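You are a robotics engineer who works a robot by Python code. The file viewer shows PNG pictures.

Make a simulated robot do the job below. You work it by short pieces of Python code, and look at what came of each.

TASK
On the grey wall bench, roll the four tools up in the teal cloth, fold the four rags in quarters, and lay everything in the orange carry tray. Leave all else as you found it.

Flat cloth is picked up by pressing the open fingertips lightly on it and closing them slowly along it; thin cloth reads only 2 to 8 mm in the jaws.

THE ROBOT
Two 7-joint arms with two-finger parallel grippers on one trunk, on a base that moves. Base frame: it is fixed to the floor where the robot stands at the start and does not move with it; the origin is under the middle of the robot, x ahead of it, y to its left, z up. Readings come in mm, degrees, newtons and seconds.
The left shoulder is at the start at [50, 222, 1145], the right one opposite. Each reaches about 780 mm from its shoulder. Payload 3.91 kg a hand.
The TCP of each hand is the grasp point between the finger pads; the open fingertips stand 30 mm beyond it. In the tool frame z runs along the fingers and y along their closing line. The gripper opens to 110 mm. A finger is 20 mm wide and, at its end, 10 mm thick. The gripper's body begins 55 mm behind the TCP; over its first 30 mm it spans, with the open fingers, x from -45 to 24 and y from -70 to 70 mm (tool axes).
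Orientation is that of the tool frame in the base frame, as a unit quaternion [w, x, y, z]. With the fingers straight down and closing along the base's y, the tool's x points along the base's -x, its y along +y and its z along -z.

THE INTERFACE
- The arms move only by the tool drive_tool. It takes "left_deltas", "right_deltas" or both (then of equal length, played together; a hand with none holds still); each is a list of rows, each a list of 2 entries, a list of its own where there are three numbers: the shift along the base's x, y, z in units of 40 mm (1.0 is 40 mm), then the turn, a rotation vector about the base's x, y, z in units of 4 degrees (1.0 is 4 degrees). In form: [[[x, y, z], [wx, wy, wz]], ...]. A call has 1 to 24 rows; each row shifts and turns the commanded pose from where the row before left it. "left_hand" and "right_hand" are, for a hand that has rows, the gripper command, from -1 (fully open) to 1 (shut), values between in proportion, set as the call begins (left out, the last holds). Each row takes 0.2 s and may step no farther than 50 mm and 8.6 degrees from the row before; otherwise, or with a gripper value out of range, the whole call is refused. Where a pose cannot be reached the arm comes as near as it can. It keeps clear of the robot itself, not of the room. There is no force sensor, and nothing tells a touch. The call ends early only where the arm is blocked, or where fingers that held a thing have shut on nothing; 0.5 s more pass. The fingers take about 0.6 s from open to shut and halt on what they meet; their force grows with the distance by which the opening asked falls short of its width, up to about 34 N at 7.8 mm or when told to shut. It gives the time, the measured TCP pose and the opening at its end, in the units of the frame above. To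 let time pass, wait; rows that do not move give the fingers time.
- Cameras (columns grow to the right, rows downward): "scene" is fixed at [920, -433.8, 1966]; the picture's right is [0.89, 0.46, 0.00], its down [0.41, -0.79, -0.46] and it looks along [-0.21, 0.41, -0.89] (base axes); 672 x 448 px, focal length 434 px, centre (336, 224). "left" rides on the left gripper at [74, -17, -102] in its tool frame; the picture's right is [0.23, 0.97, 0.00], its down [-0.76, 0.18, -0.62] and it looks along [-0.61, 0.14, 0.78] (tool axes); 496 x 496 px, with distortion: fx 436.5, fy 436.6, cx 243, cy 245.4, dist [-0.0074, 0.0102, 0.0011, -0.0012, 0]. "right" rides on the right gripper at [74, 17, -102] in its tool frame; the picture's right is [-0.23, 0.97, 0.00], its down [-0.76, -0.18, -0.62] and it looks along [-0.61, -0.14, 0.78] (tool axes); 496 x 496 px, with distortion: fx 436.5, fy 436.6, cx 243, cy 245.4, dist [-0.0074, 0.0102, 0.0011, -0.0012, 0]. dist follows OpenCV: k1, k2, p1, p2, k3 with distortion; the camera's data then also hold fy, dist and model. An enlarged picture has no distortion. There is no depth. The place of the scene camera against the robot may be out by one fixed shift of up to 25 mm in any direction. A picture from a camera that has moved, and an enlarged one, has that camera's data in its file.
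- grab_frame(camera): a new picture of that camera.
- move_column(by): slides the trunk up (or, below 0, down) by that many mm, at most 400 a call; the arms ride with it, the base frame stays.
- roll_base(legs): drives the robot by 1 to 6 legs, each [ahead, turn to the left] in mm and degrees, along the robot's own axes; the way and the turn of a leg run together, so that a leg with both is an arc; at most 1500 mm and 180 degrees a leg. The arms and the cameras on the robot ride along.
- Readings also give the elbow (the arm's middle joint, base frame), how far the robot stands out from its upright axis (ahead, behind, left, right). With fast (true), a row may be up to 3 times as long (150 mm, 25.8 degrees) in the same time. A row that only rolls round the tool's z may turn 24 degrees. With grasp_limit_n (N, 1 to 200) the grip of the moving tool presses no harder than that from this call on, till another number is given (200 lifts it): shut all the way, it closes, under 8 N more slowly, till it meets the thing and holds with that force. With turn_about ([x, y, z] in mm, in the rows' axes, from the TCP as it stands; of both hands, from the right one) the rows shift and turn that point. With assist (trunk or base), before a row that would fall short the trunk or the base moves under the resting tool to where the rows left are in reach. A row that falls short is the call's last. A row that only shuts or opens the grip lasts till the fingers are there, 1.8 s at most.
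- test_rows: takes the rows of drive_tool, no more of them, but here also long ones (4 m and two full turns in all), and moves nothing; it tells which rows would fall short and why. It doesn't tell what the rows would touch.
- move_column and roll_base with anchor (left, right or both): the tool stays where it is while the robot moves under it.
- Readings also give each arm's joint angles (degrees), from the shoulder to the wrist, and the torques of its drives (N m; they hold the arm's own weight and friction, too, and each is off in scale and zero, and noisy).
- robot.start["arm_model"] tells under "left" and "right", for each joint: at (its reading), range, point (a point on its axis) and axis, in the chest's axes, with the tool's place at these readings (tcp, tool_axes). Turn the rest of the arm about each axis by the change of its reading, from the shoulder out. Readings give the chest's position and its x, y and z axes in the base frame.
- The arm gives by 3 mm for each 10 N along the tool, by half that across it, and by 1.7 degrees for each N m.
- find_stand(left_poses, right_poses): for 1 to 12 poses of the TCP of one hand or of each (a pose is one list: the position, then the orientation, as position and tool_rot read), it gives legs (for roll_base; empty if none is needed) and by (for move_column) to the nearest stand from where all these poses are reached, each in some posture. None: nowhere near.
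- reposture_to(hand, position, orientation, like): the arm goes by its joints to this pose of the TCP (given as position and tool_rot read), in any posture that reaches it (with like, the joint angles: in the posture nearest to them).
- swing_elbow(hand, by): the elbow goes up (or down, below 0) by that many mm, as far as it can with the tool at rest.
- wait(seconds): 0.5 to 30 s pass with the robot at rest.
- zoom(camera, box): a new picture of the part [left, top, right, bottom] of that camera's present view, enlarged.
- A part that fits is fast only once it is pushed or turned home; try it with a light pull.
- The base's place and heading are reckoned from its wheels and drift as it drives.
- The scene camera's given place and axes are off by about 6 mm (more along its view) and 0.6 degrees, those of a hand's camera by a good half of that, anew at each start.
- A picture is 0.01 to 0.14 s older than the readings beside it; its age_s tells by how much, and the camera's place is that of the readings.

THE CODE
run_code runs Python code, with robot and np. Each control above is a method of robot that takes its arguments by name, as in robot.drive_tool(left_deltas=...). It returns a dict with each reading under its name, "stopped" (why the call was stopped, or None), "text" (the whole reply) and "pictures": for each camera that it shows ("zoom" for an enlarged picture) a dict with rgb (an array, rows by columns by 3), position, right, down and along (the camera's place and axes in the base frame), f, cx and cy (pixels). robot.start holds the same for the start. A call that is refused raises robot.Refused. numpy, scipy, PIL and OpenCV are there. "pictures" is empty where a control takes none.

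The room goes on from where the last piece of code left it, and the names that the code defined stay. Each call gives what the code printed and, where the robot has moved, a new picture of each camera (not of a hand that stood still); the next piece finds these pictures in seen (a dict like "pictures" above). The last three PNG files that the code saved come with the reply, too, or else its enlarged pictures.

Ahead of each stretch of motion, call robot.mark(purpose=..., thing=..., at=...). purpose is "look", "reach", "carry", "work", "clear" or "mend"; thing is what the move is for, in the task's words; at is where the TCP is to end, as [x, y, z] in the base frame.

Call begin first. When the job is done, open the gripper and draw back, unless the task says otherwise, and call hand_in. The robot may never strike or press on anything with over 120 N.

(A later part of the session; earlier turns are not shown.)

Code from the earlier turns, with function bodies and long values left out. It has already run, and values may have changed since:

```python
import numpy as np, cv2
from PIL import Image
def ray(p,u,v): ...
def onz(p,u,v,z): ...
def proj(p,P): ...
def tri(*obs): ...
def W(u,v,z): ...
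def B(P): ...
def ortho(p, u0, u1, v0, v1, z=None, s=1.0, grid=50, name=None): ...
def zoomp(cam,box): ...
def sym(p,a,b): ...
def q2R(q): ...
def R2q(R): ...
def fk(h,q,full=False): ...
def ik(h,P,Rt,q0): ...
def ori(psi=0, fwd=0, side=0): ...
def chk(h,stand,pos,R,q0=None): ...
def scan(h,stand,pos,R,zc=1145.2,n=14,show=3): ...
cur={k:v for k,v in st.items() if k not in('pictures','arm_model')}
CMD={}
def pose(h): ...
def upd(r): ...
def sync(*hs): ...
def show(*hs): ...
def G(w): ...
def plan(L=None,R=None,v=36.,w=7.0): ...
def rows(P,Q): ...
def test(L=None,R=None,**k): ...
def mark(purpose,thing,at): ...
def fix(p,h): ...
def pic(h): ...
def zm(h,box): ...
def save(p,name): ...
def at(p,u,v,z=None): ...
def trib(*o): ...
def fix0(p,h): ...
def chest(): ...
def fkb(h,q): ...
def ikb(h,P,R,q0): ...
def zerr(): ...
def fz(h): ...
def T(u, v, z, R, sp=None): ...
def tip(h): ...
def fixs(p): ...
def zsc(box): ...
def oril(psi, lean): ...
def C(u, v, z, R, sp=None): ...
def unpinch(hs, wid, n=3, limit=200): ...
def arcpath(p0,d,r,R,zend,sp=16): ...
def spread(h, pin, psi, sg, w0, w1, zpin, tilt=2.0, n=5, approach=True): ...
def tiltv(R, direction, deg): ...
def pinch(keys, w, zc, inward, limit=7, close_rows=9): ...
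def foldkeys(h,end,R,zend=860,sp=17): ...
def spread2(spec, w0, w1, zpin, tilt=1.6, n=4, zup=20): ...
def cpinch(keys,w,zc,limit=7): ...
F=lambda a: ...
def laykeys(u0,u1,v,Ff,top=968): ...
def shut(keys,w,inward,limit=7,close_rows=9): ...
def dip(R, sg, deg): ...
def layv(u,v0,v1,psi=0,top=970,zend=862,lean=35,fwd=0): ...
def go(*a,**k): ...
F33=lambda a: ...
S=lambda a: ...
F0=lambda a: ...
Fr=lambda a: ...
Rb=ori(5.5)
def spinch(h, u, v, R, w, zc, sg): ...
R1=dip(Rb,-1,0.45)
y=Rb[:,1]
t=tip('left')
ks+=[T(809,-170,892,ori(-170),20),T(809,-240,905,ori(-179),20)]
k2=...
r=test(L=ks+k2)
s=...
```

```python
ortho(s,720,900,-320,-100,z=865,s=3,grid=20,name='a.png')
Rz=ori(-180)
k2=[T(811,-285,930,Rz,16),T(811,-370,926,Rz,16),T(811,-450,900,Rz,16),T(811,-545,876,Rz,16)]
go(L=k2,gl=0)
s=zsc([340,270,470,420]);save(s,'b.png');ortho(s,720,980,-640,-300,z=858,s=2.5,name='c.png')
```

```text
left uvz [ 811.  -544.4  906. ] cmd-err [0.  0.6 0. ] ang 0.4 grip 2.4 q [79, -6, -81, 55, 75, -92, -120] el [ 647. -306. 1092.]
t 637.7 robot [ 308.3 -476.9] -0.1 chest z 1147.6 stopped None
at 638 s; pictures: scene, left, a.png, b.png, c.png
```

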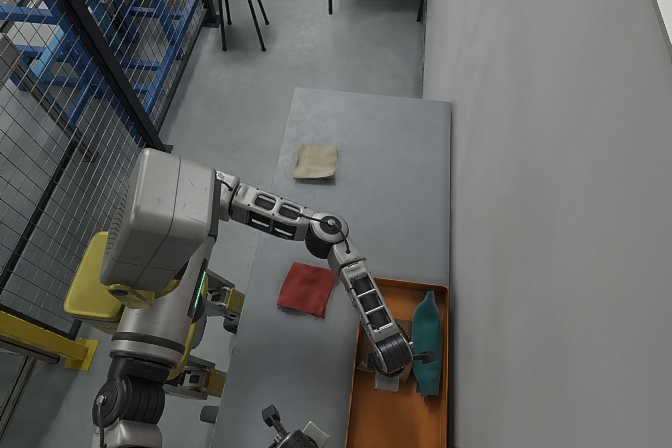

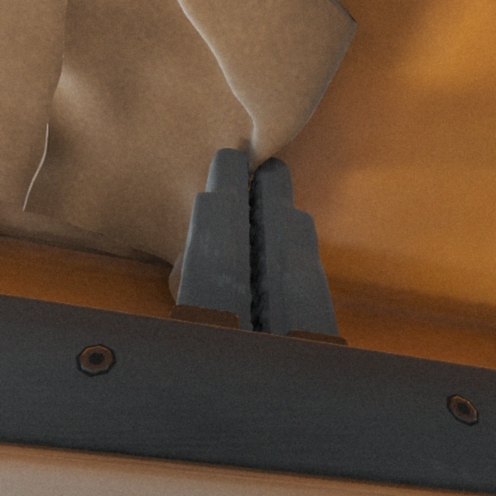

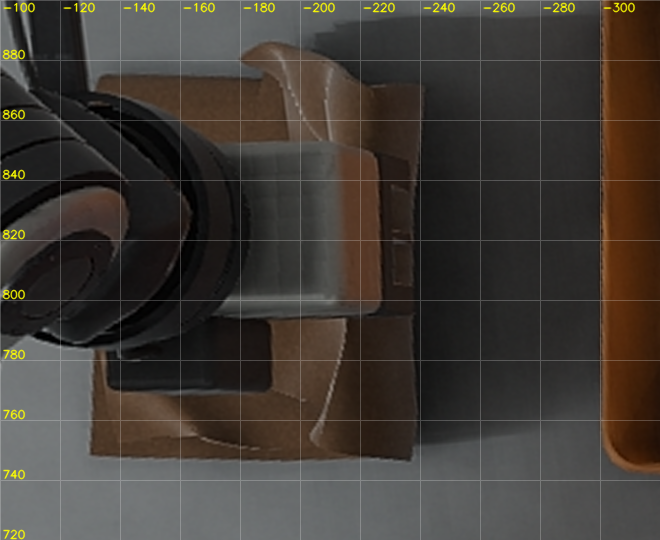

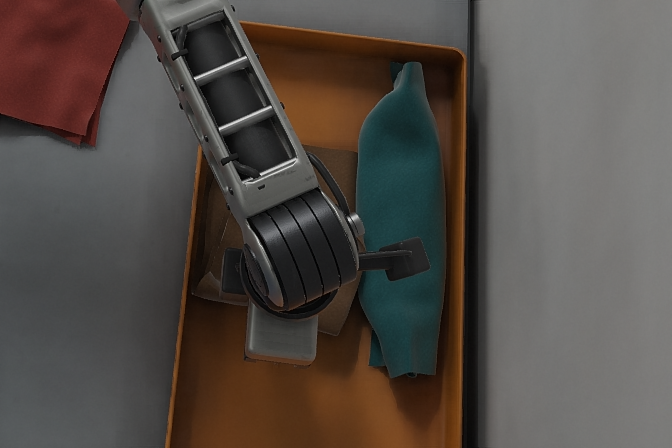

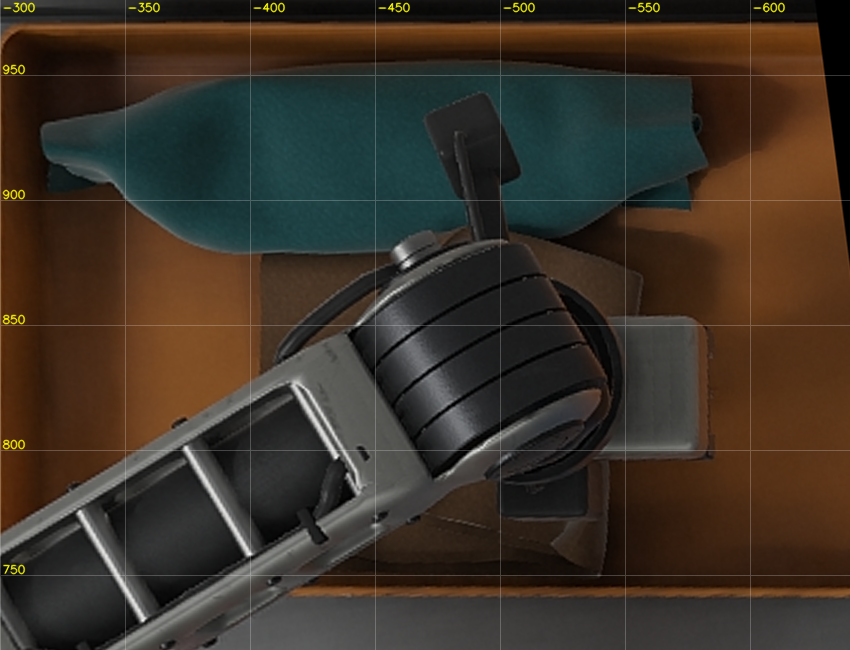

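```python
ks=[T(811,-592,876,Rz,12),T(811,-575,884,Rz,7),T(811,-556,874,Rz,6)]
if 'every row' in test(L=ks)['text']:
    go(L=ks,gl=0)
    s=zsc([340,300,450,420]);save(s,'b.png');ortho(s,720,900,-640,-400,z=858,s=3.2,name='c.png')
```

```text
11 rows: every row is in reach
left uvz [ 810.5 -555.7  904.4] cmd-err [-0.5  0.3  0.4] ang 0.4 grip 2.4 q [78, -8, -80, 52, 73, -92, -121] el [ 645. -318. 1091.]
t 640.3 robot [ 308.3 -476.9] -0.1 chest z 1147.6 stopped None
at 640 s; pictures: scene, left, b.png, c.png
```

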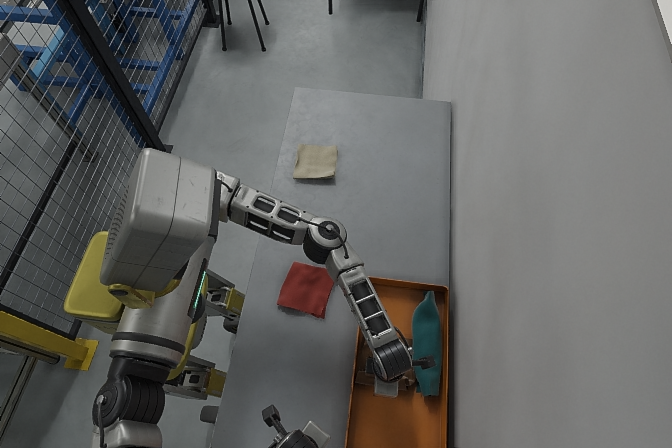

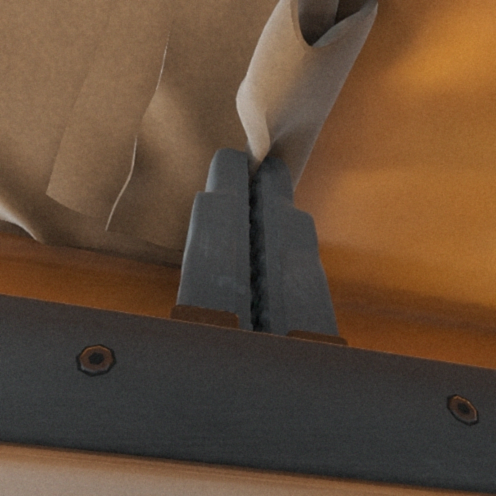

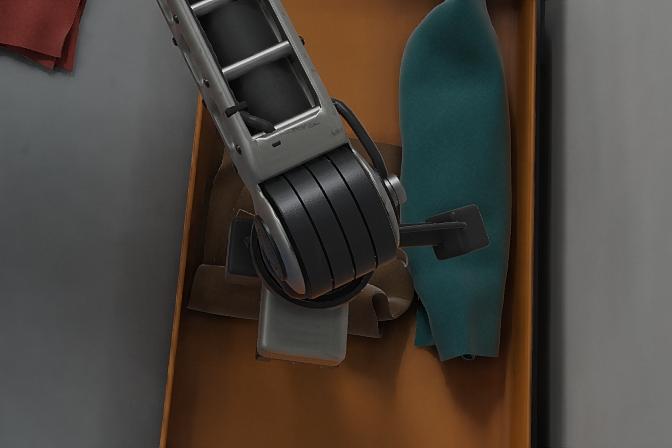

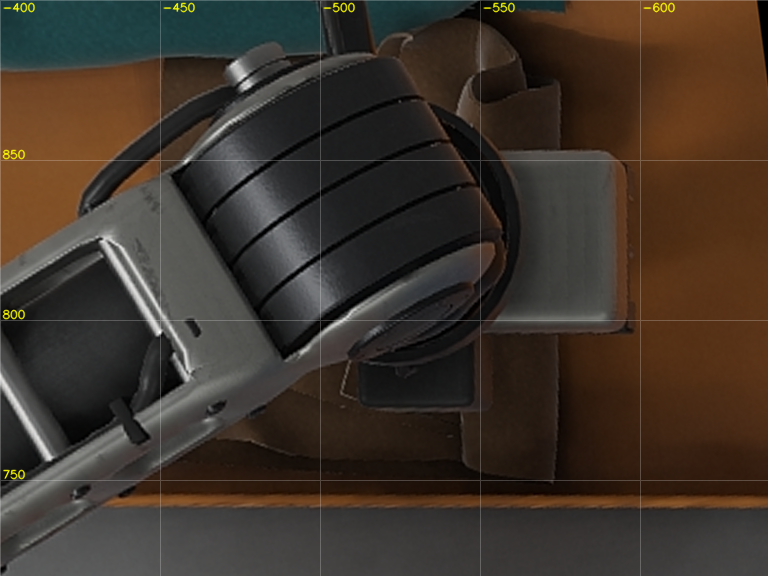

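```python
Rp=dip(Rz,1,0.3)
go(L=[T(811,-555,862,Rp,6),T(811,-555,854.3,Rp,4)],gl=0,quiet=True);print(tip('left'))
unpinch({'left':-1},{'left':42})
print(tip('left'),cur['left_grip_width'])
s=zsc([340,300,450,420]);save(s,'b.png')
```

```text
[ 810.8 -554.9  860.6]
[ 811.  -537.8  859.9] 40.1
at 644 s; pictures: scene, left, b.png
```

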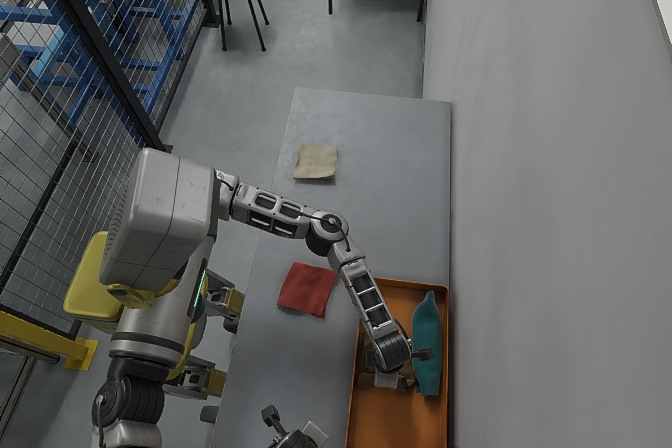

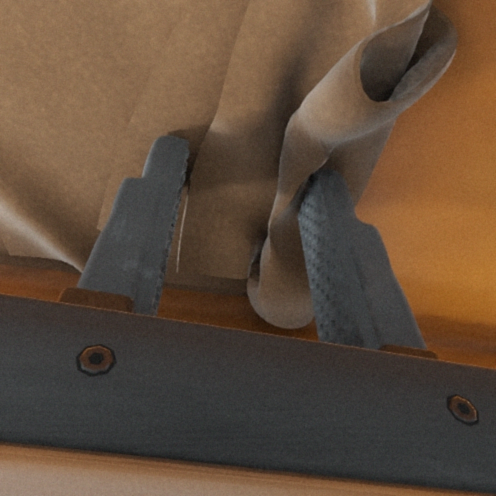

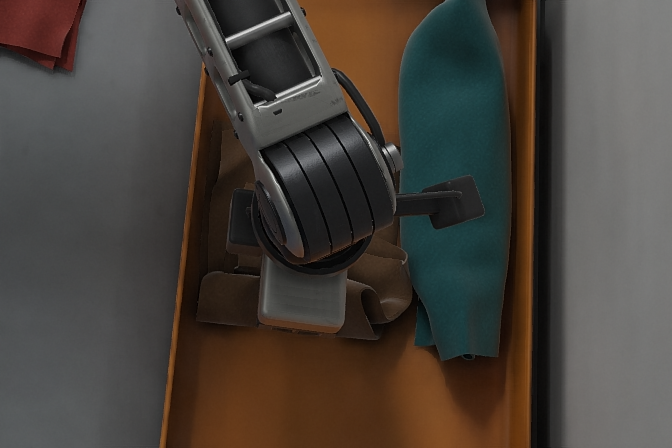

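```python
def bal(h):
    P,R=pose(h);Rc=CMD[h][1]
    return round(float(np.degrees(np.arcsin(R[2,1])-np.arcsin(Rc[2,1]))),2),round(float(zerr()[h]),1),float(tip(h)[2])
print(bal('left'))
q=pic('left');ortho(q,740,900,-600,-430,z=860,s=5,grid=20,name='a.png')
```

```text
(1.08, 5.6, 859.9)
at 644 s; pictures: a.png
```

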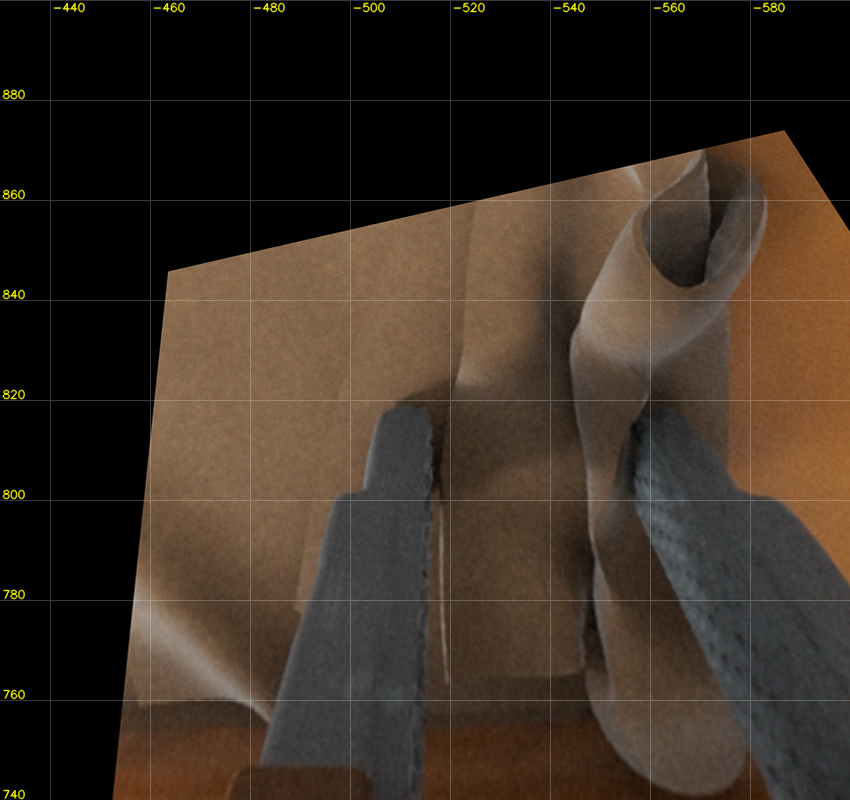

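```python
mark('mend','brown rag',(811,-552,888))
t=tip('left')
go(L=[T(t[0],t[1]-2,872,Rz,6),T(811,-550,900,Rz,14)],gl=38,quiet=True);sync('left')
q=pic('left');ortho(q,740,900,-600,-430,z=860,s=5,grid=20,name='a.png')
s=zsc([340,300,450,420]);save(s,'b.png')
```

```text
at 646 s; pictures: scene, left, a.png, b.png
```

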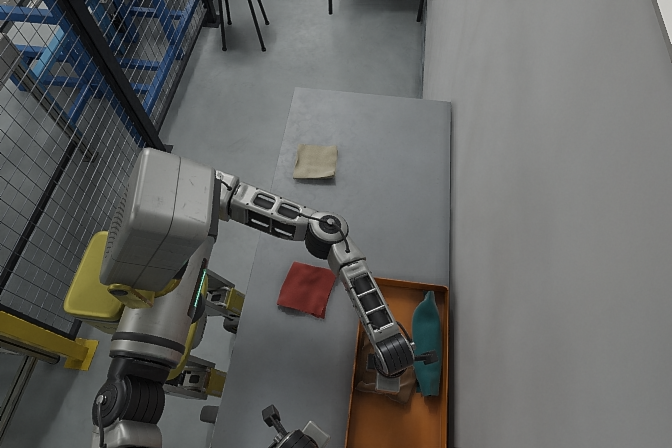

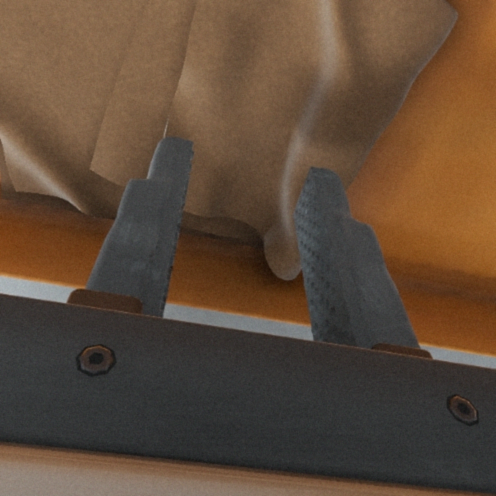

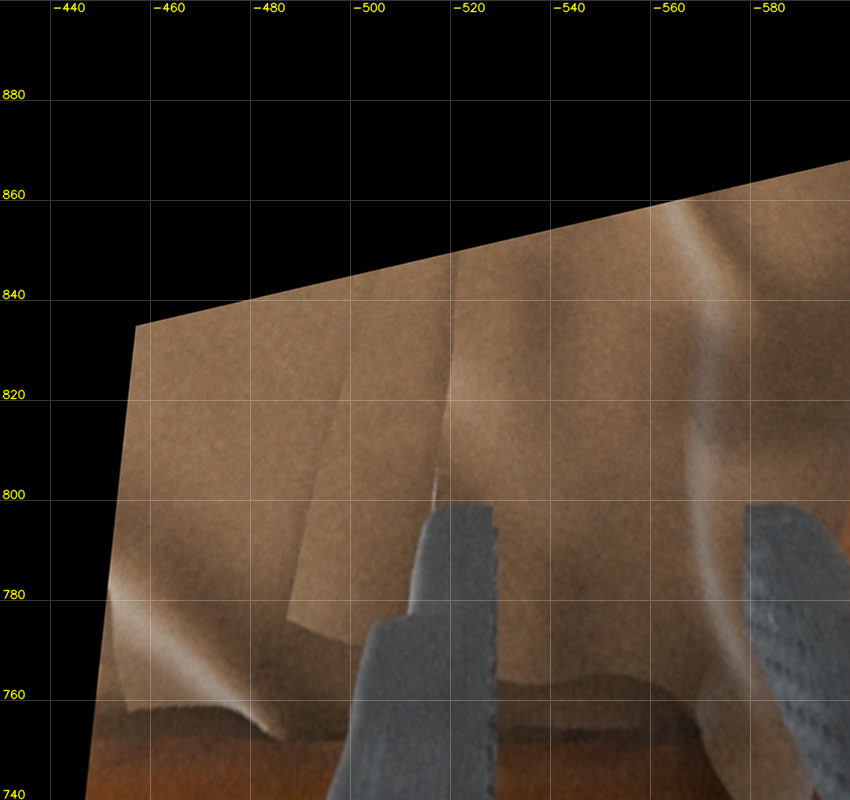

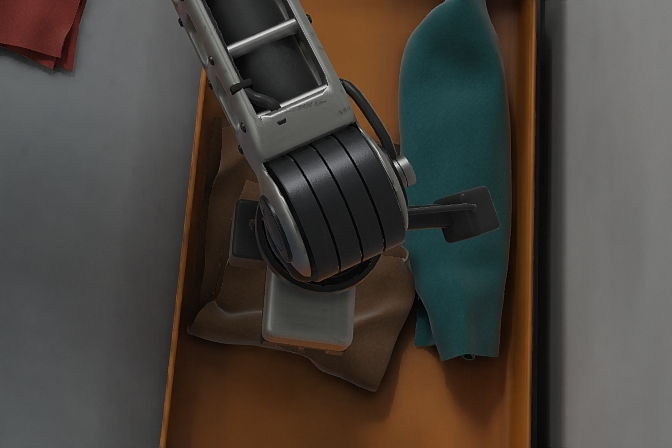

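```python
Rz=ori(-180)
go(L=[T(815,-545,868,Rz,14),T(815,-545,855.5,Rz,4)],gl=37,quiet=True);print(bal('left'),cur['left_grip_width'])
```

```text
(0.36, 2.5, 858.0) 37.2
at 647 s; pictures: scene, left
```

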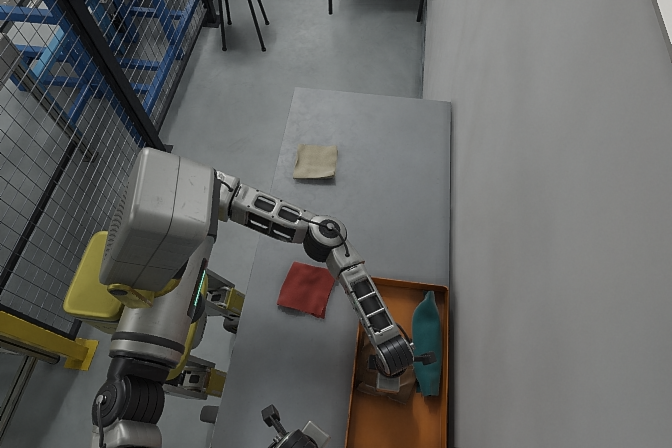

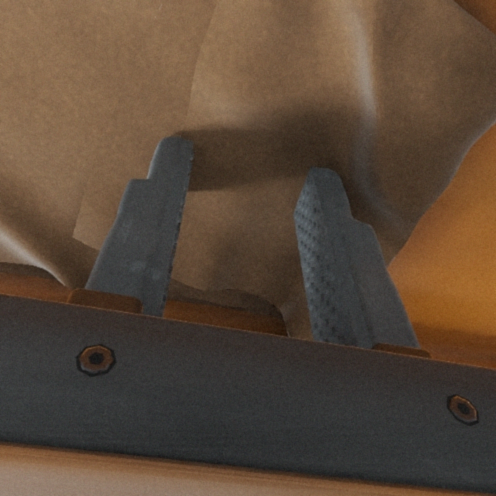

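```python
R1=dip(Rz,-1,0.4)
go(L=[T(815,-546,863,Rz,5),T(815,-552,863,R1,5),T(815,-552,854.5,R1,4)],gl=37,quiet=True);b=bal('left');print(b)
tl=0.4
for i in range(3):
    if abs(b[0])<0.2: break
    tl+=np.sign(b[0])*0.4;R1=dip(Rz,-1,tl)
    go(L=[T(815,-552,854.5,R1,4)],quiet=True);b=bal('left');print(tl,b)
```

```text
(-0.06, 3.3, 857.8)
at 649 s; pictures: scene, left
```

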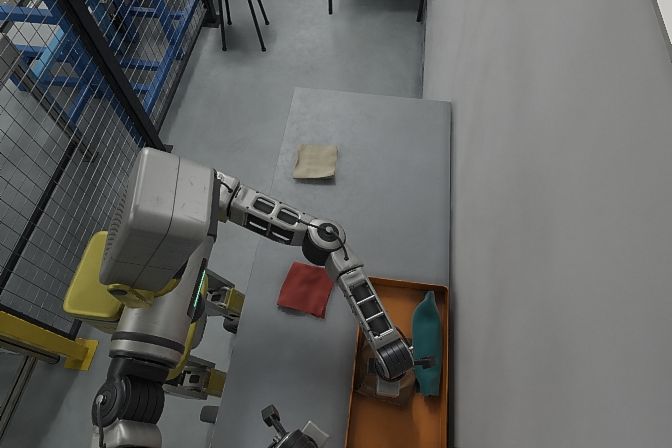

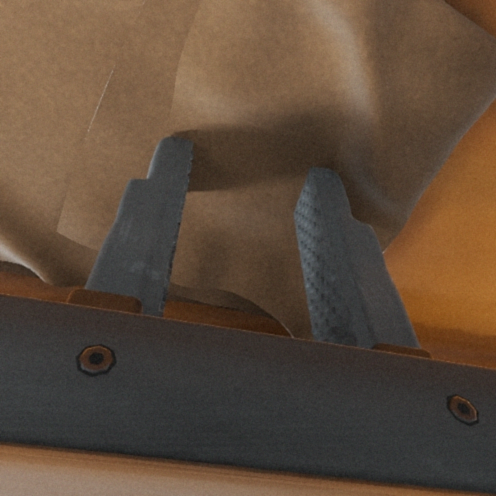

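```python
go(L=[T(815,-535,854.5,R1,2)],gl=0,grasp_limit_n=7,quiet=True);print(cur['left_grip_width'],tip('left'))
if cur['left_grip_width']>6: go(L=[(None,None)],gl=0,grasp_limit_n=14,quiet=True);print(cur['left_grip_width'])
s=zsc([340,300,450,420]);save(s,'b.png');ortho(s,720,900,-640,-400,z=858,s=3.2,name='c.png')
```

```text
2.4 [ 815.9 -534.8  857.9]
at 651 s; pictures: scene, left, b.png, c.png
```

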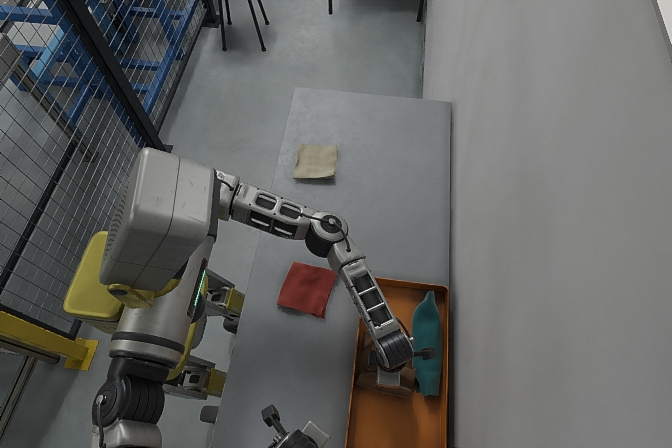

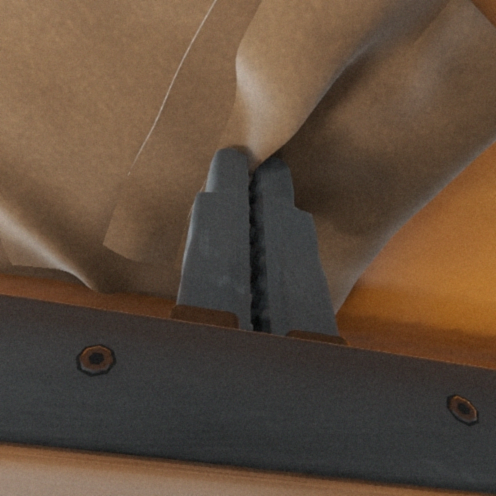

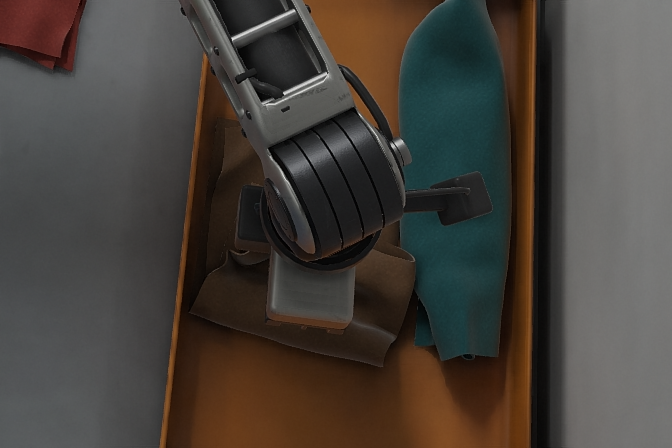

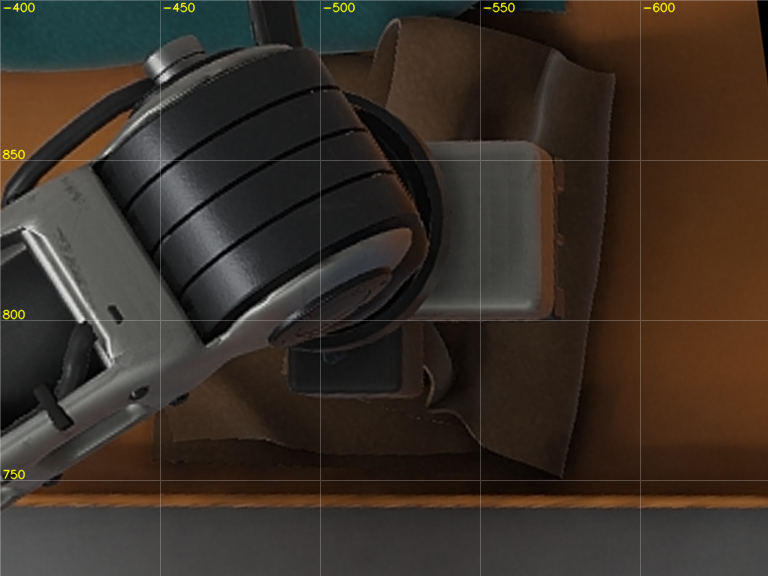

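```python
go(L=[T(815,-530,874,Rz,6),T(812,-493,872,Rz,7)],gl=0,grasp_limit_n=14,quiet=True)
s=zsc([340,300,450,420]);save(s,'b.png');ortho(s,720,900,-640,-400,z=858,s=3.2,name='c.png')
```

```text
at 653 s; pictures: scene, left, b.png, c.png
```

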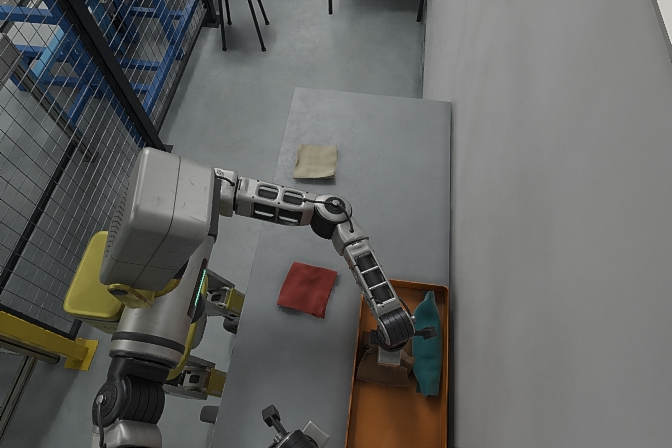

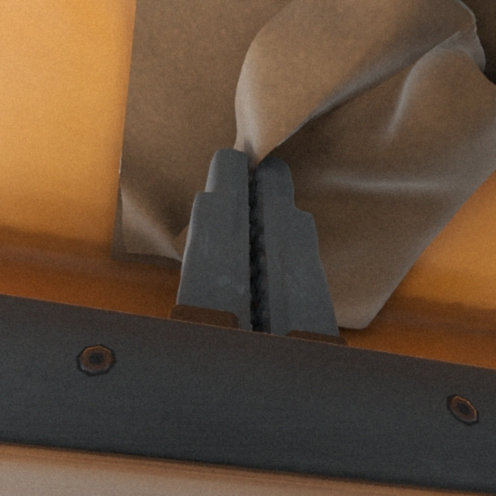

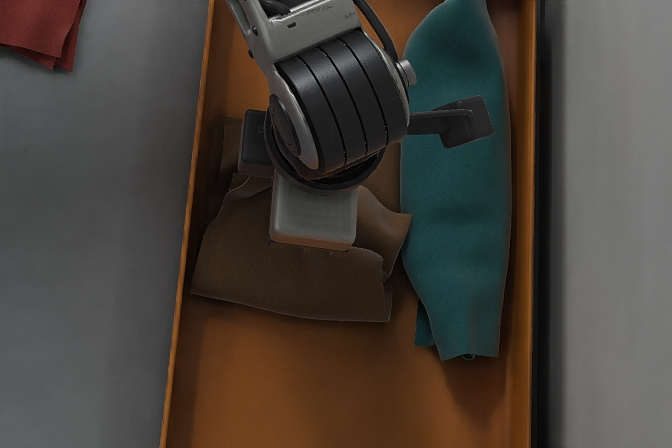

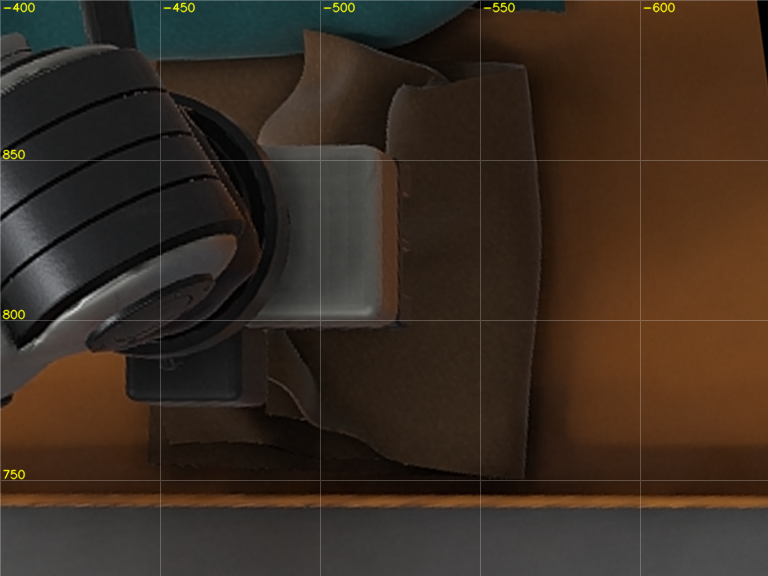

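```python
R1=dip(Rz,-1,0.6)
go(L=[T(812,-494,863,R1,5),T(812,-494,854.5,R1,4)],gl=0,quiet=True);print(bal('left'))
save(zm('left',[130,60,400,280]),'a.png')
```

```text
(0.32, 3.5, 858.0)
at 654 s; pictures: scene, left, a.png
```

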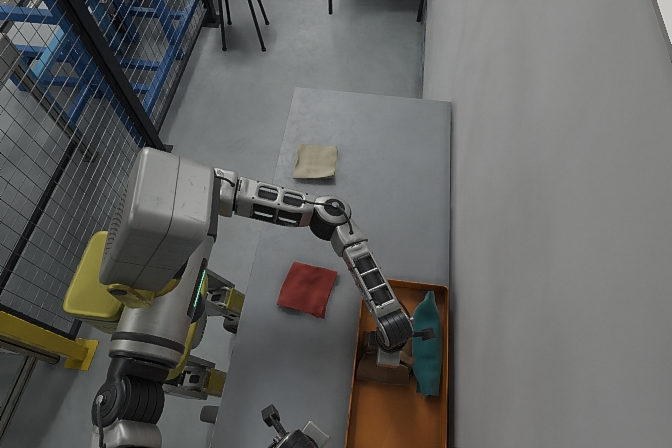

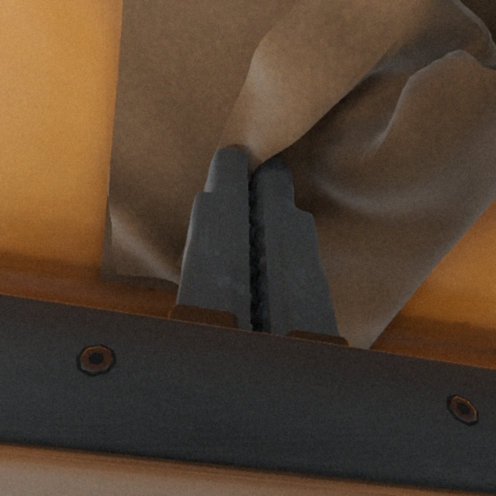

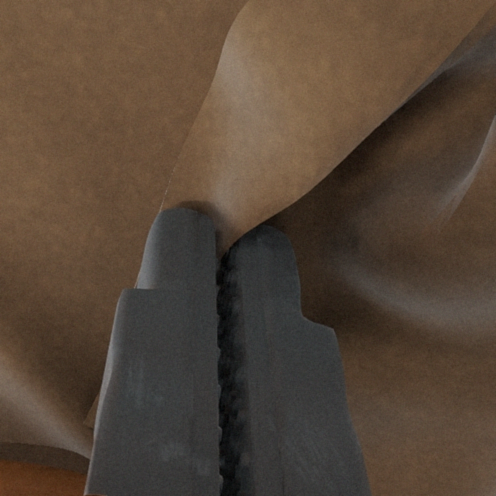

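```python
for w,tl in ((12,1.1),(25,0.7),(39,0.45)):
    go(L=[T(812,-494+(w-2.4)/2,854.5,dip(Rz,-1,tl),20)],gl=w,grasp_limit_n=200,quiet=True);print(w,bal('left'))
s=zsc([340,300,450,420]);save(s,'b.png')
```

```text
12 (0.11, 3.0, 857.5)
25 (0.38, 3.2, 857.7)
39 (0.29, 3.1, 857.6)
at 657 s; pictures: scene, left, b.png
```

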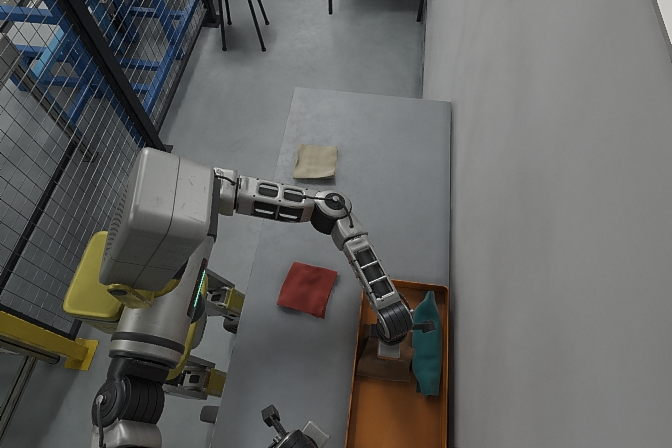

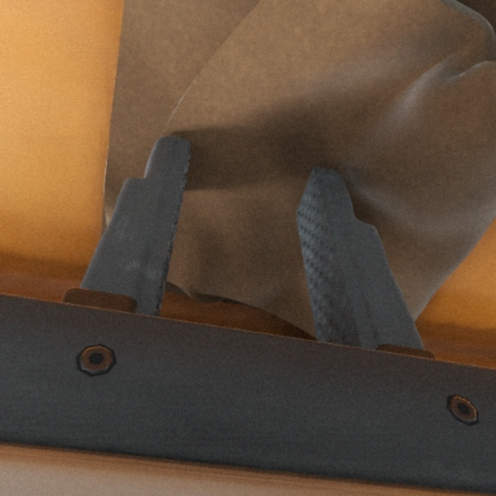

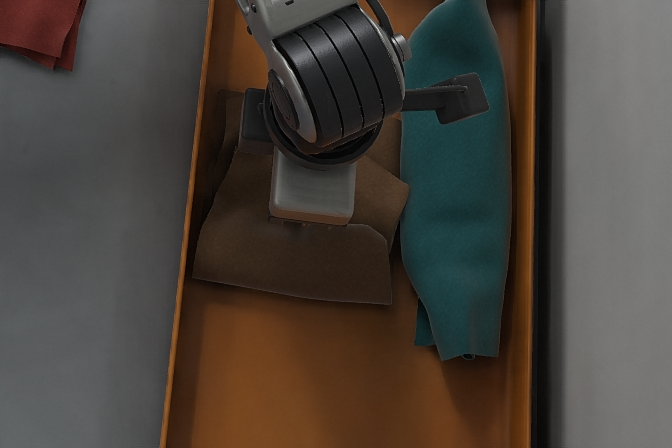

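```python
t=tip('left')
mark('clear','brown rag',(811,-470,950))
go(L=[T(t[0],t[1],872,Rz,6),T(811,-465,925,Rz,18)],gl=39,quiet=True);sync('left')
q=pic('left');ortho(q,740,900,-600,-400,z=860,s=4,grid=20,name='a.png')
mark('reach','beige rag',(700,-200,1000))
go(L=[T(740,-260,975,ori(-180),30)],gl=39,quiet=True)
s=zsc([340,280,450,420]);save(s,'b.png');ortho(s,720,920,-620,-380,z=860,s=3.2,name='c.png')
```

```text
at 661 s; pictures: scene, left, a.png, b.png, c.png
```

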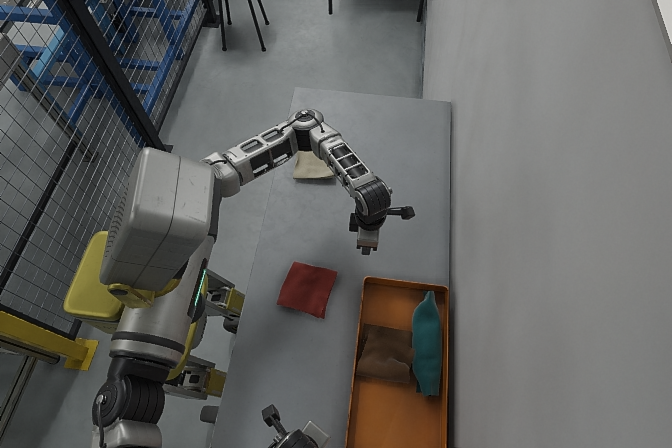

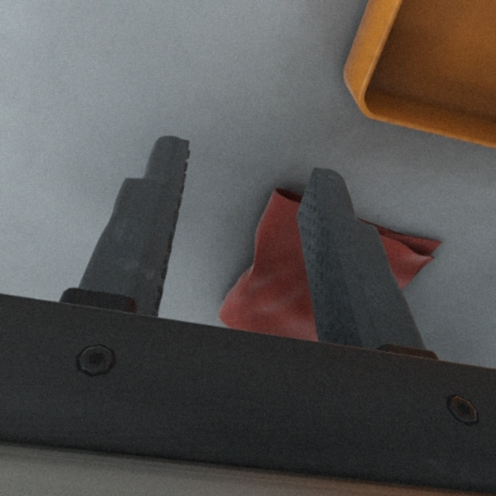

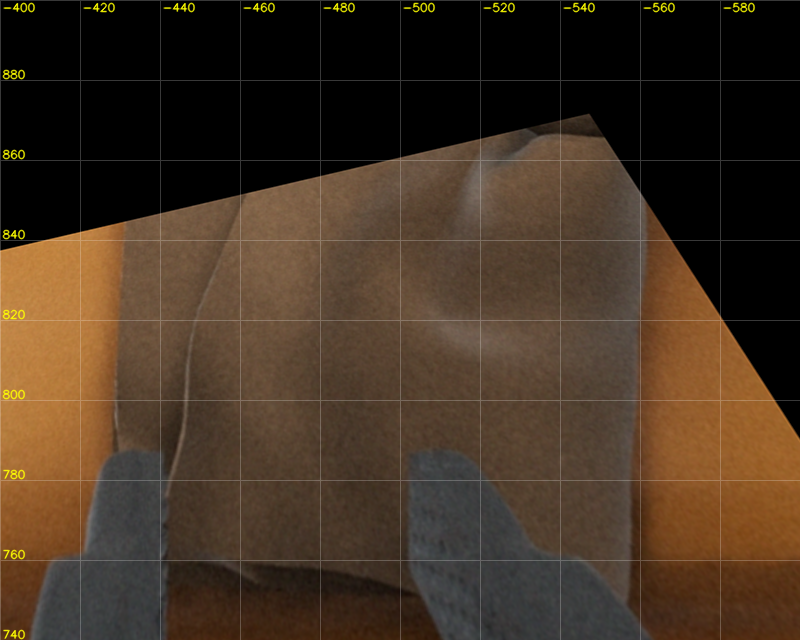

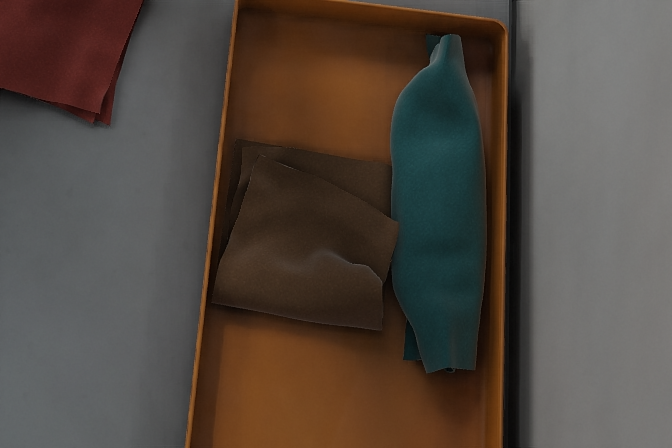

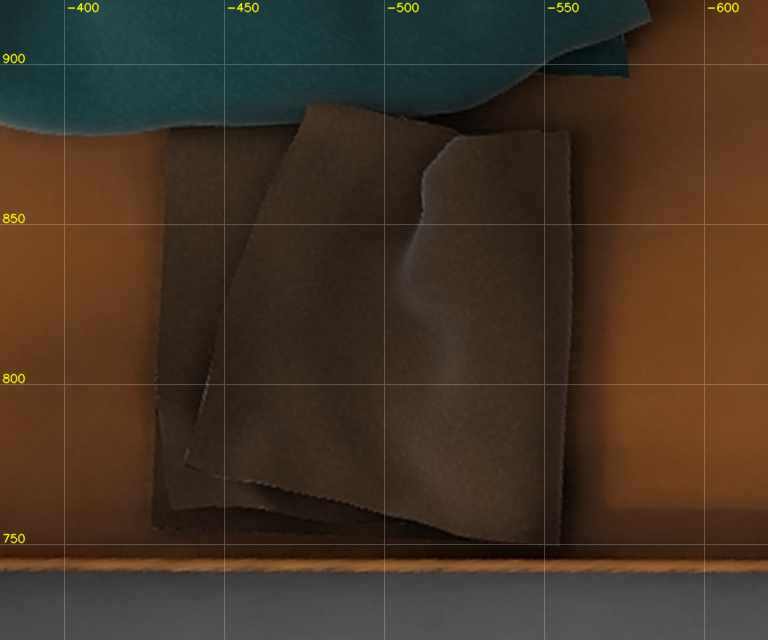

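```python
sync();R0=ori(0)
kr=[T(820,-580,950,ori(-8)),T(858,-521,905,R0,24)];kl=[T(660,-120,975,ori(-130)),T(575,30,960,ori(-90))]
if 'every row' in test(L=kl,R=kr)['text']:
    mark('mend','brown rag',(858,-521,935))
    go(L=kl,R=kr,gl=70,gr=42)
    p=pic('right');ortho(p,760,920,-600,-420,z=862,s=4.5,grid=20,name='a.png')
    q=pic('left');ortho(q,460,660,-60,160,z=854,s=3.5,grid=20,name='b.png')
```

```text
13 rows: every row is in reach
left uvz [575.4  30.4 989.7] cmd-err [ 0.4  0.4 -0.3] ang 0.5 grip 69.6 q [74, 109, -72, 112, 96, -90, -86] el [ 286.   33. 1175.]
right uvz [ 858.4 -520.   935.2] cmd-err [0.4 1.  0.2] ang 0.1 grip 43.2 q [95, 8, -106, 58, -78, 80, -132] el [ 654. -720. 1169.]
t 663.8 robot [ 308.3 -476.9] -0.1 chest z 1147.8 stopped None
at 664 s; pictures: scene, right, left, a.png, b.png
```

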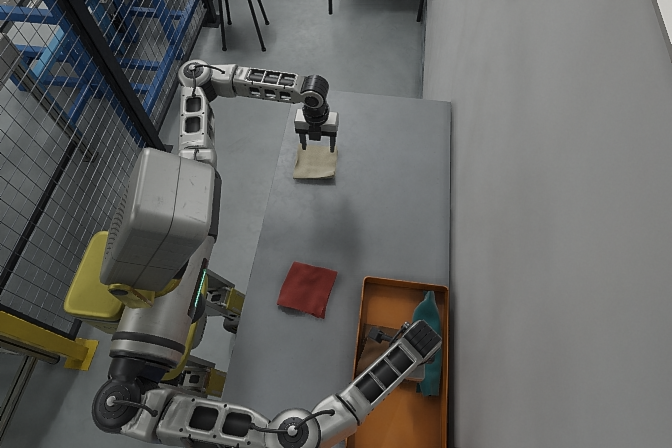

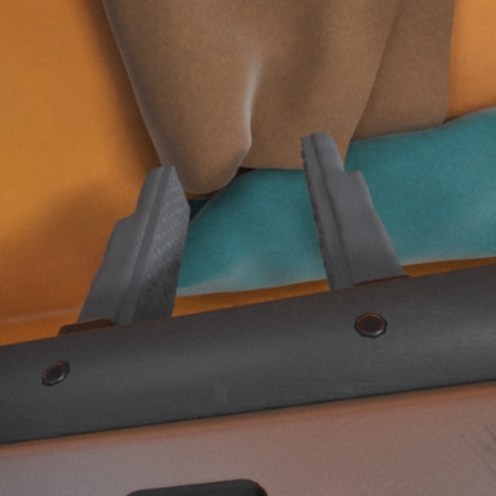

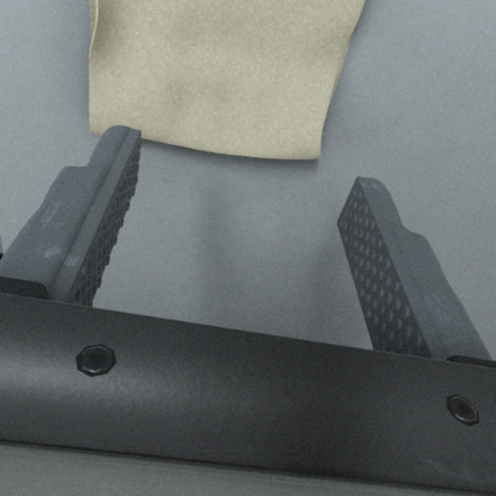

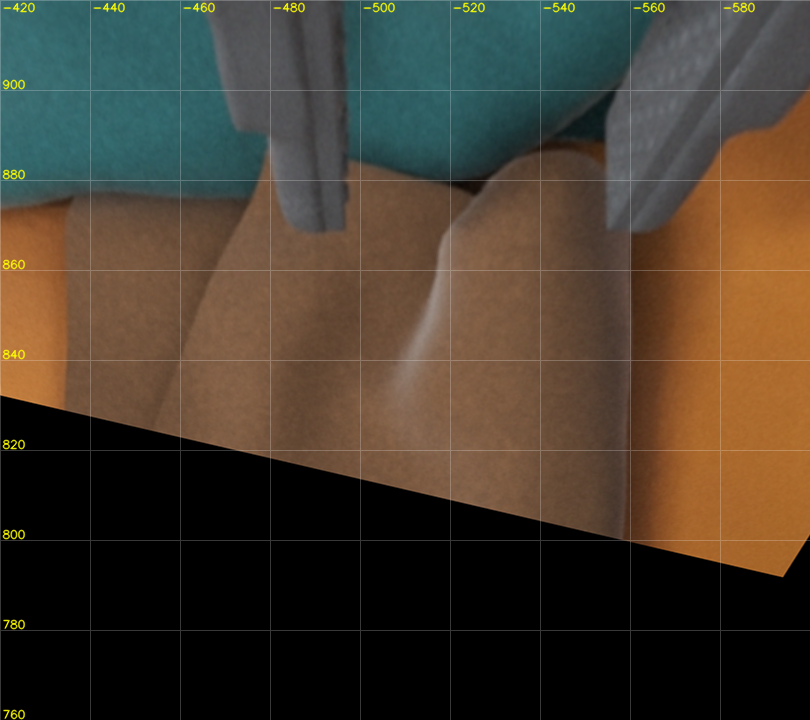

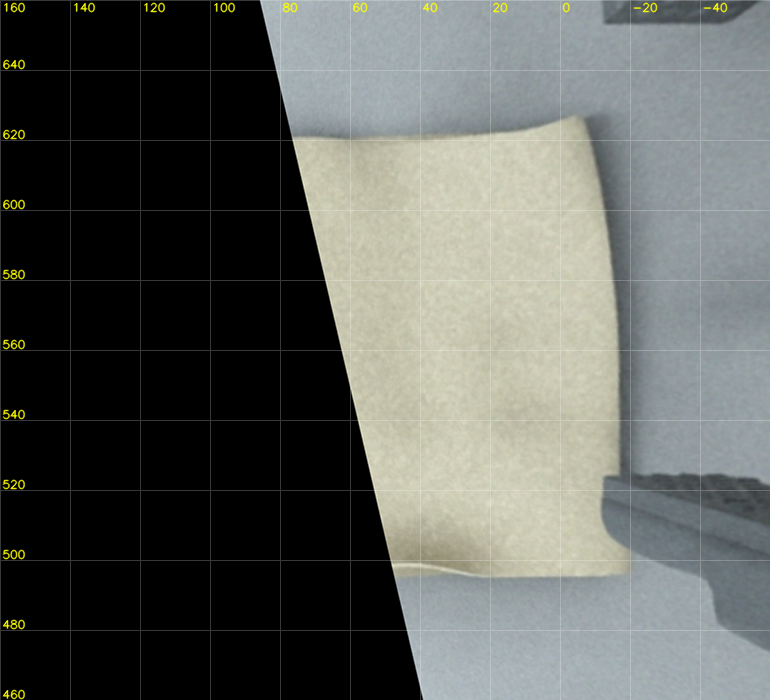

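```python
show()
```

```text
left uvz [575.4  30.4 989.7] cmd-err [ 0.4  0.4 -0.3] ang 0.5 grip 69.6 q [74, 109, -72, 112, 96, -90, -86] el [ 286.   33. 1175.]
right uvz [ 858.4 -520.   935.2] cmd-err [0.4 1.  0.2] ang 0.1 grip 43.2 q [95, 8, -106, 58, -78, 80, -132] el [ 654. -720. 1169.]
t 663.8 robot [ 308.3 -476.9] -0.1 chest z 1147.8 stopped None
at 664 s; pictures: none, as the robot has not moved
```

```python
ps=zsc([300,60,672,308])
Image.fromarray(ps['rgb']).save('a.png')
p=pic('right');Image.fromarray(p['rgb']).save('b.png')
ortho(p,720,980,-760,-380,z=858,s=2.5,name='c.png');
print(p['position'])
```

```text
[ 908.5567297  -204.12559627 1040.00709427]
at 664 s; pictures: a.png, b.png, c.png
```

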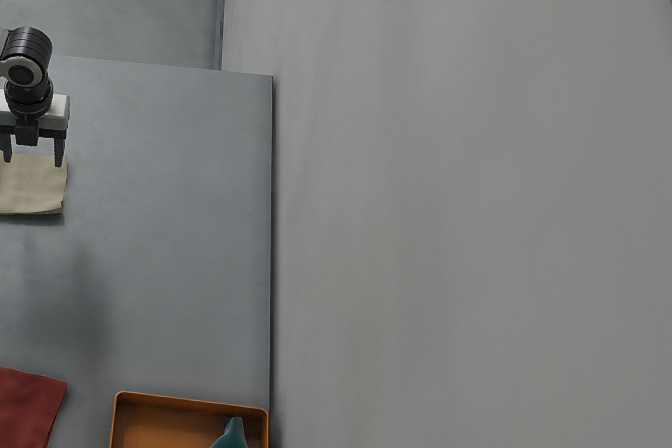

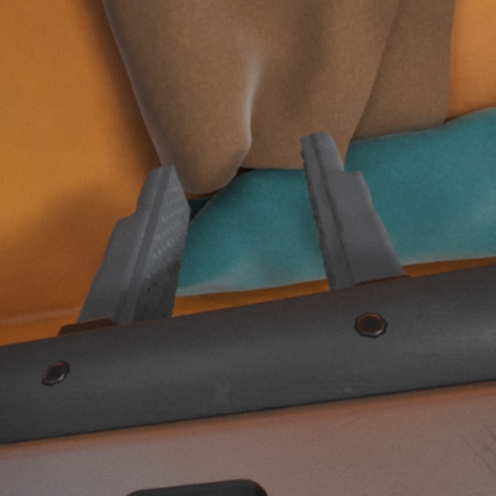

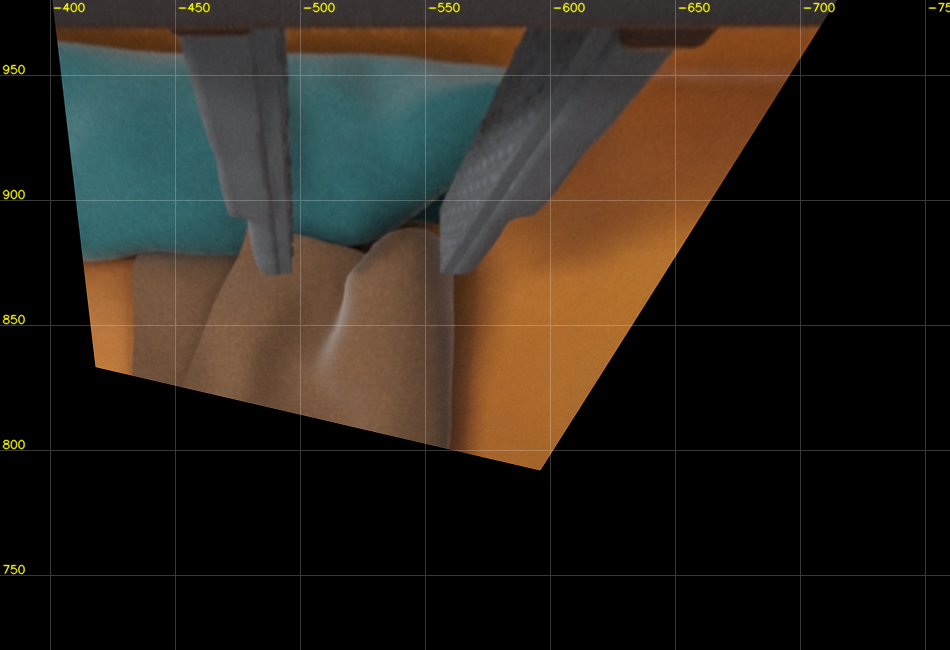

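```python
s=robot.grab_frame(camera='scene')['pictures']['scene']
Image.fromarray(s['rgb']).resize((1344,896),Image.BICUBIC).save('a.png')
p=pic('left');Image.fromarray(p['rgb']).save('b.png')
ps=zsc([200,230,520,443])
Image.fromarray(ps['rgb']).resize((1344,896),Image.BICUBIC).save('c.png')
```

```text
at 664 s; pictures: a.png, b.png, c.png
```

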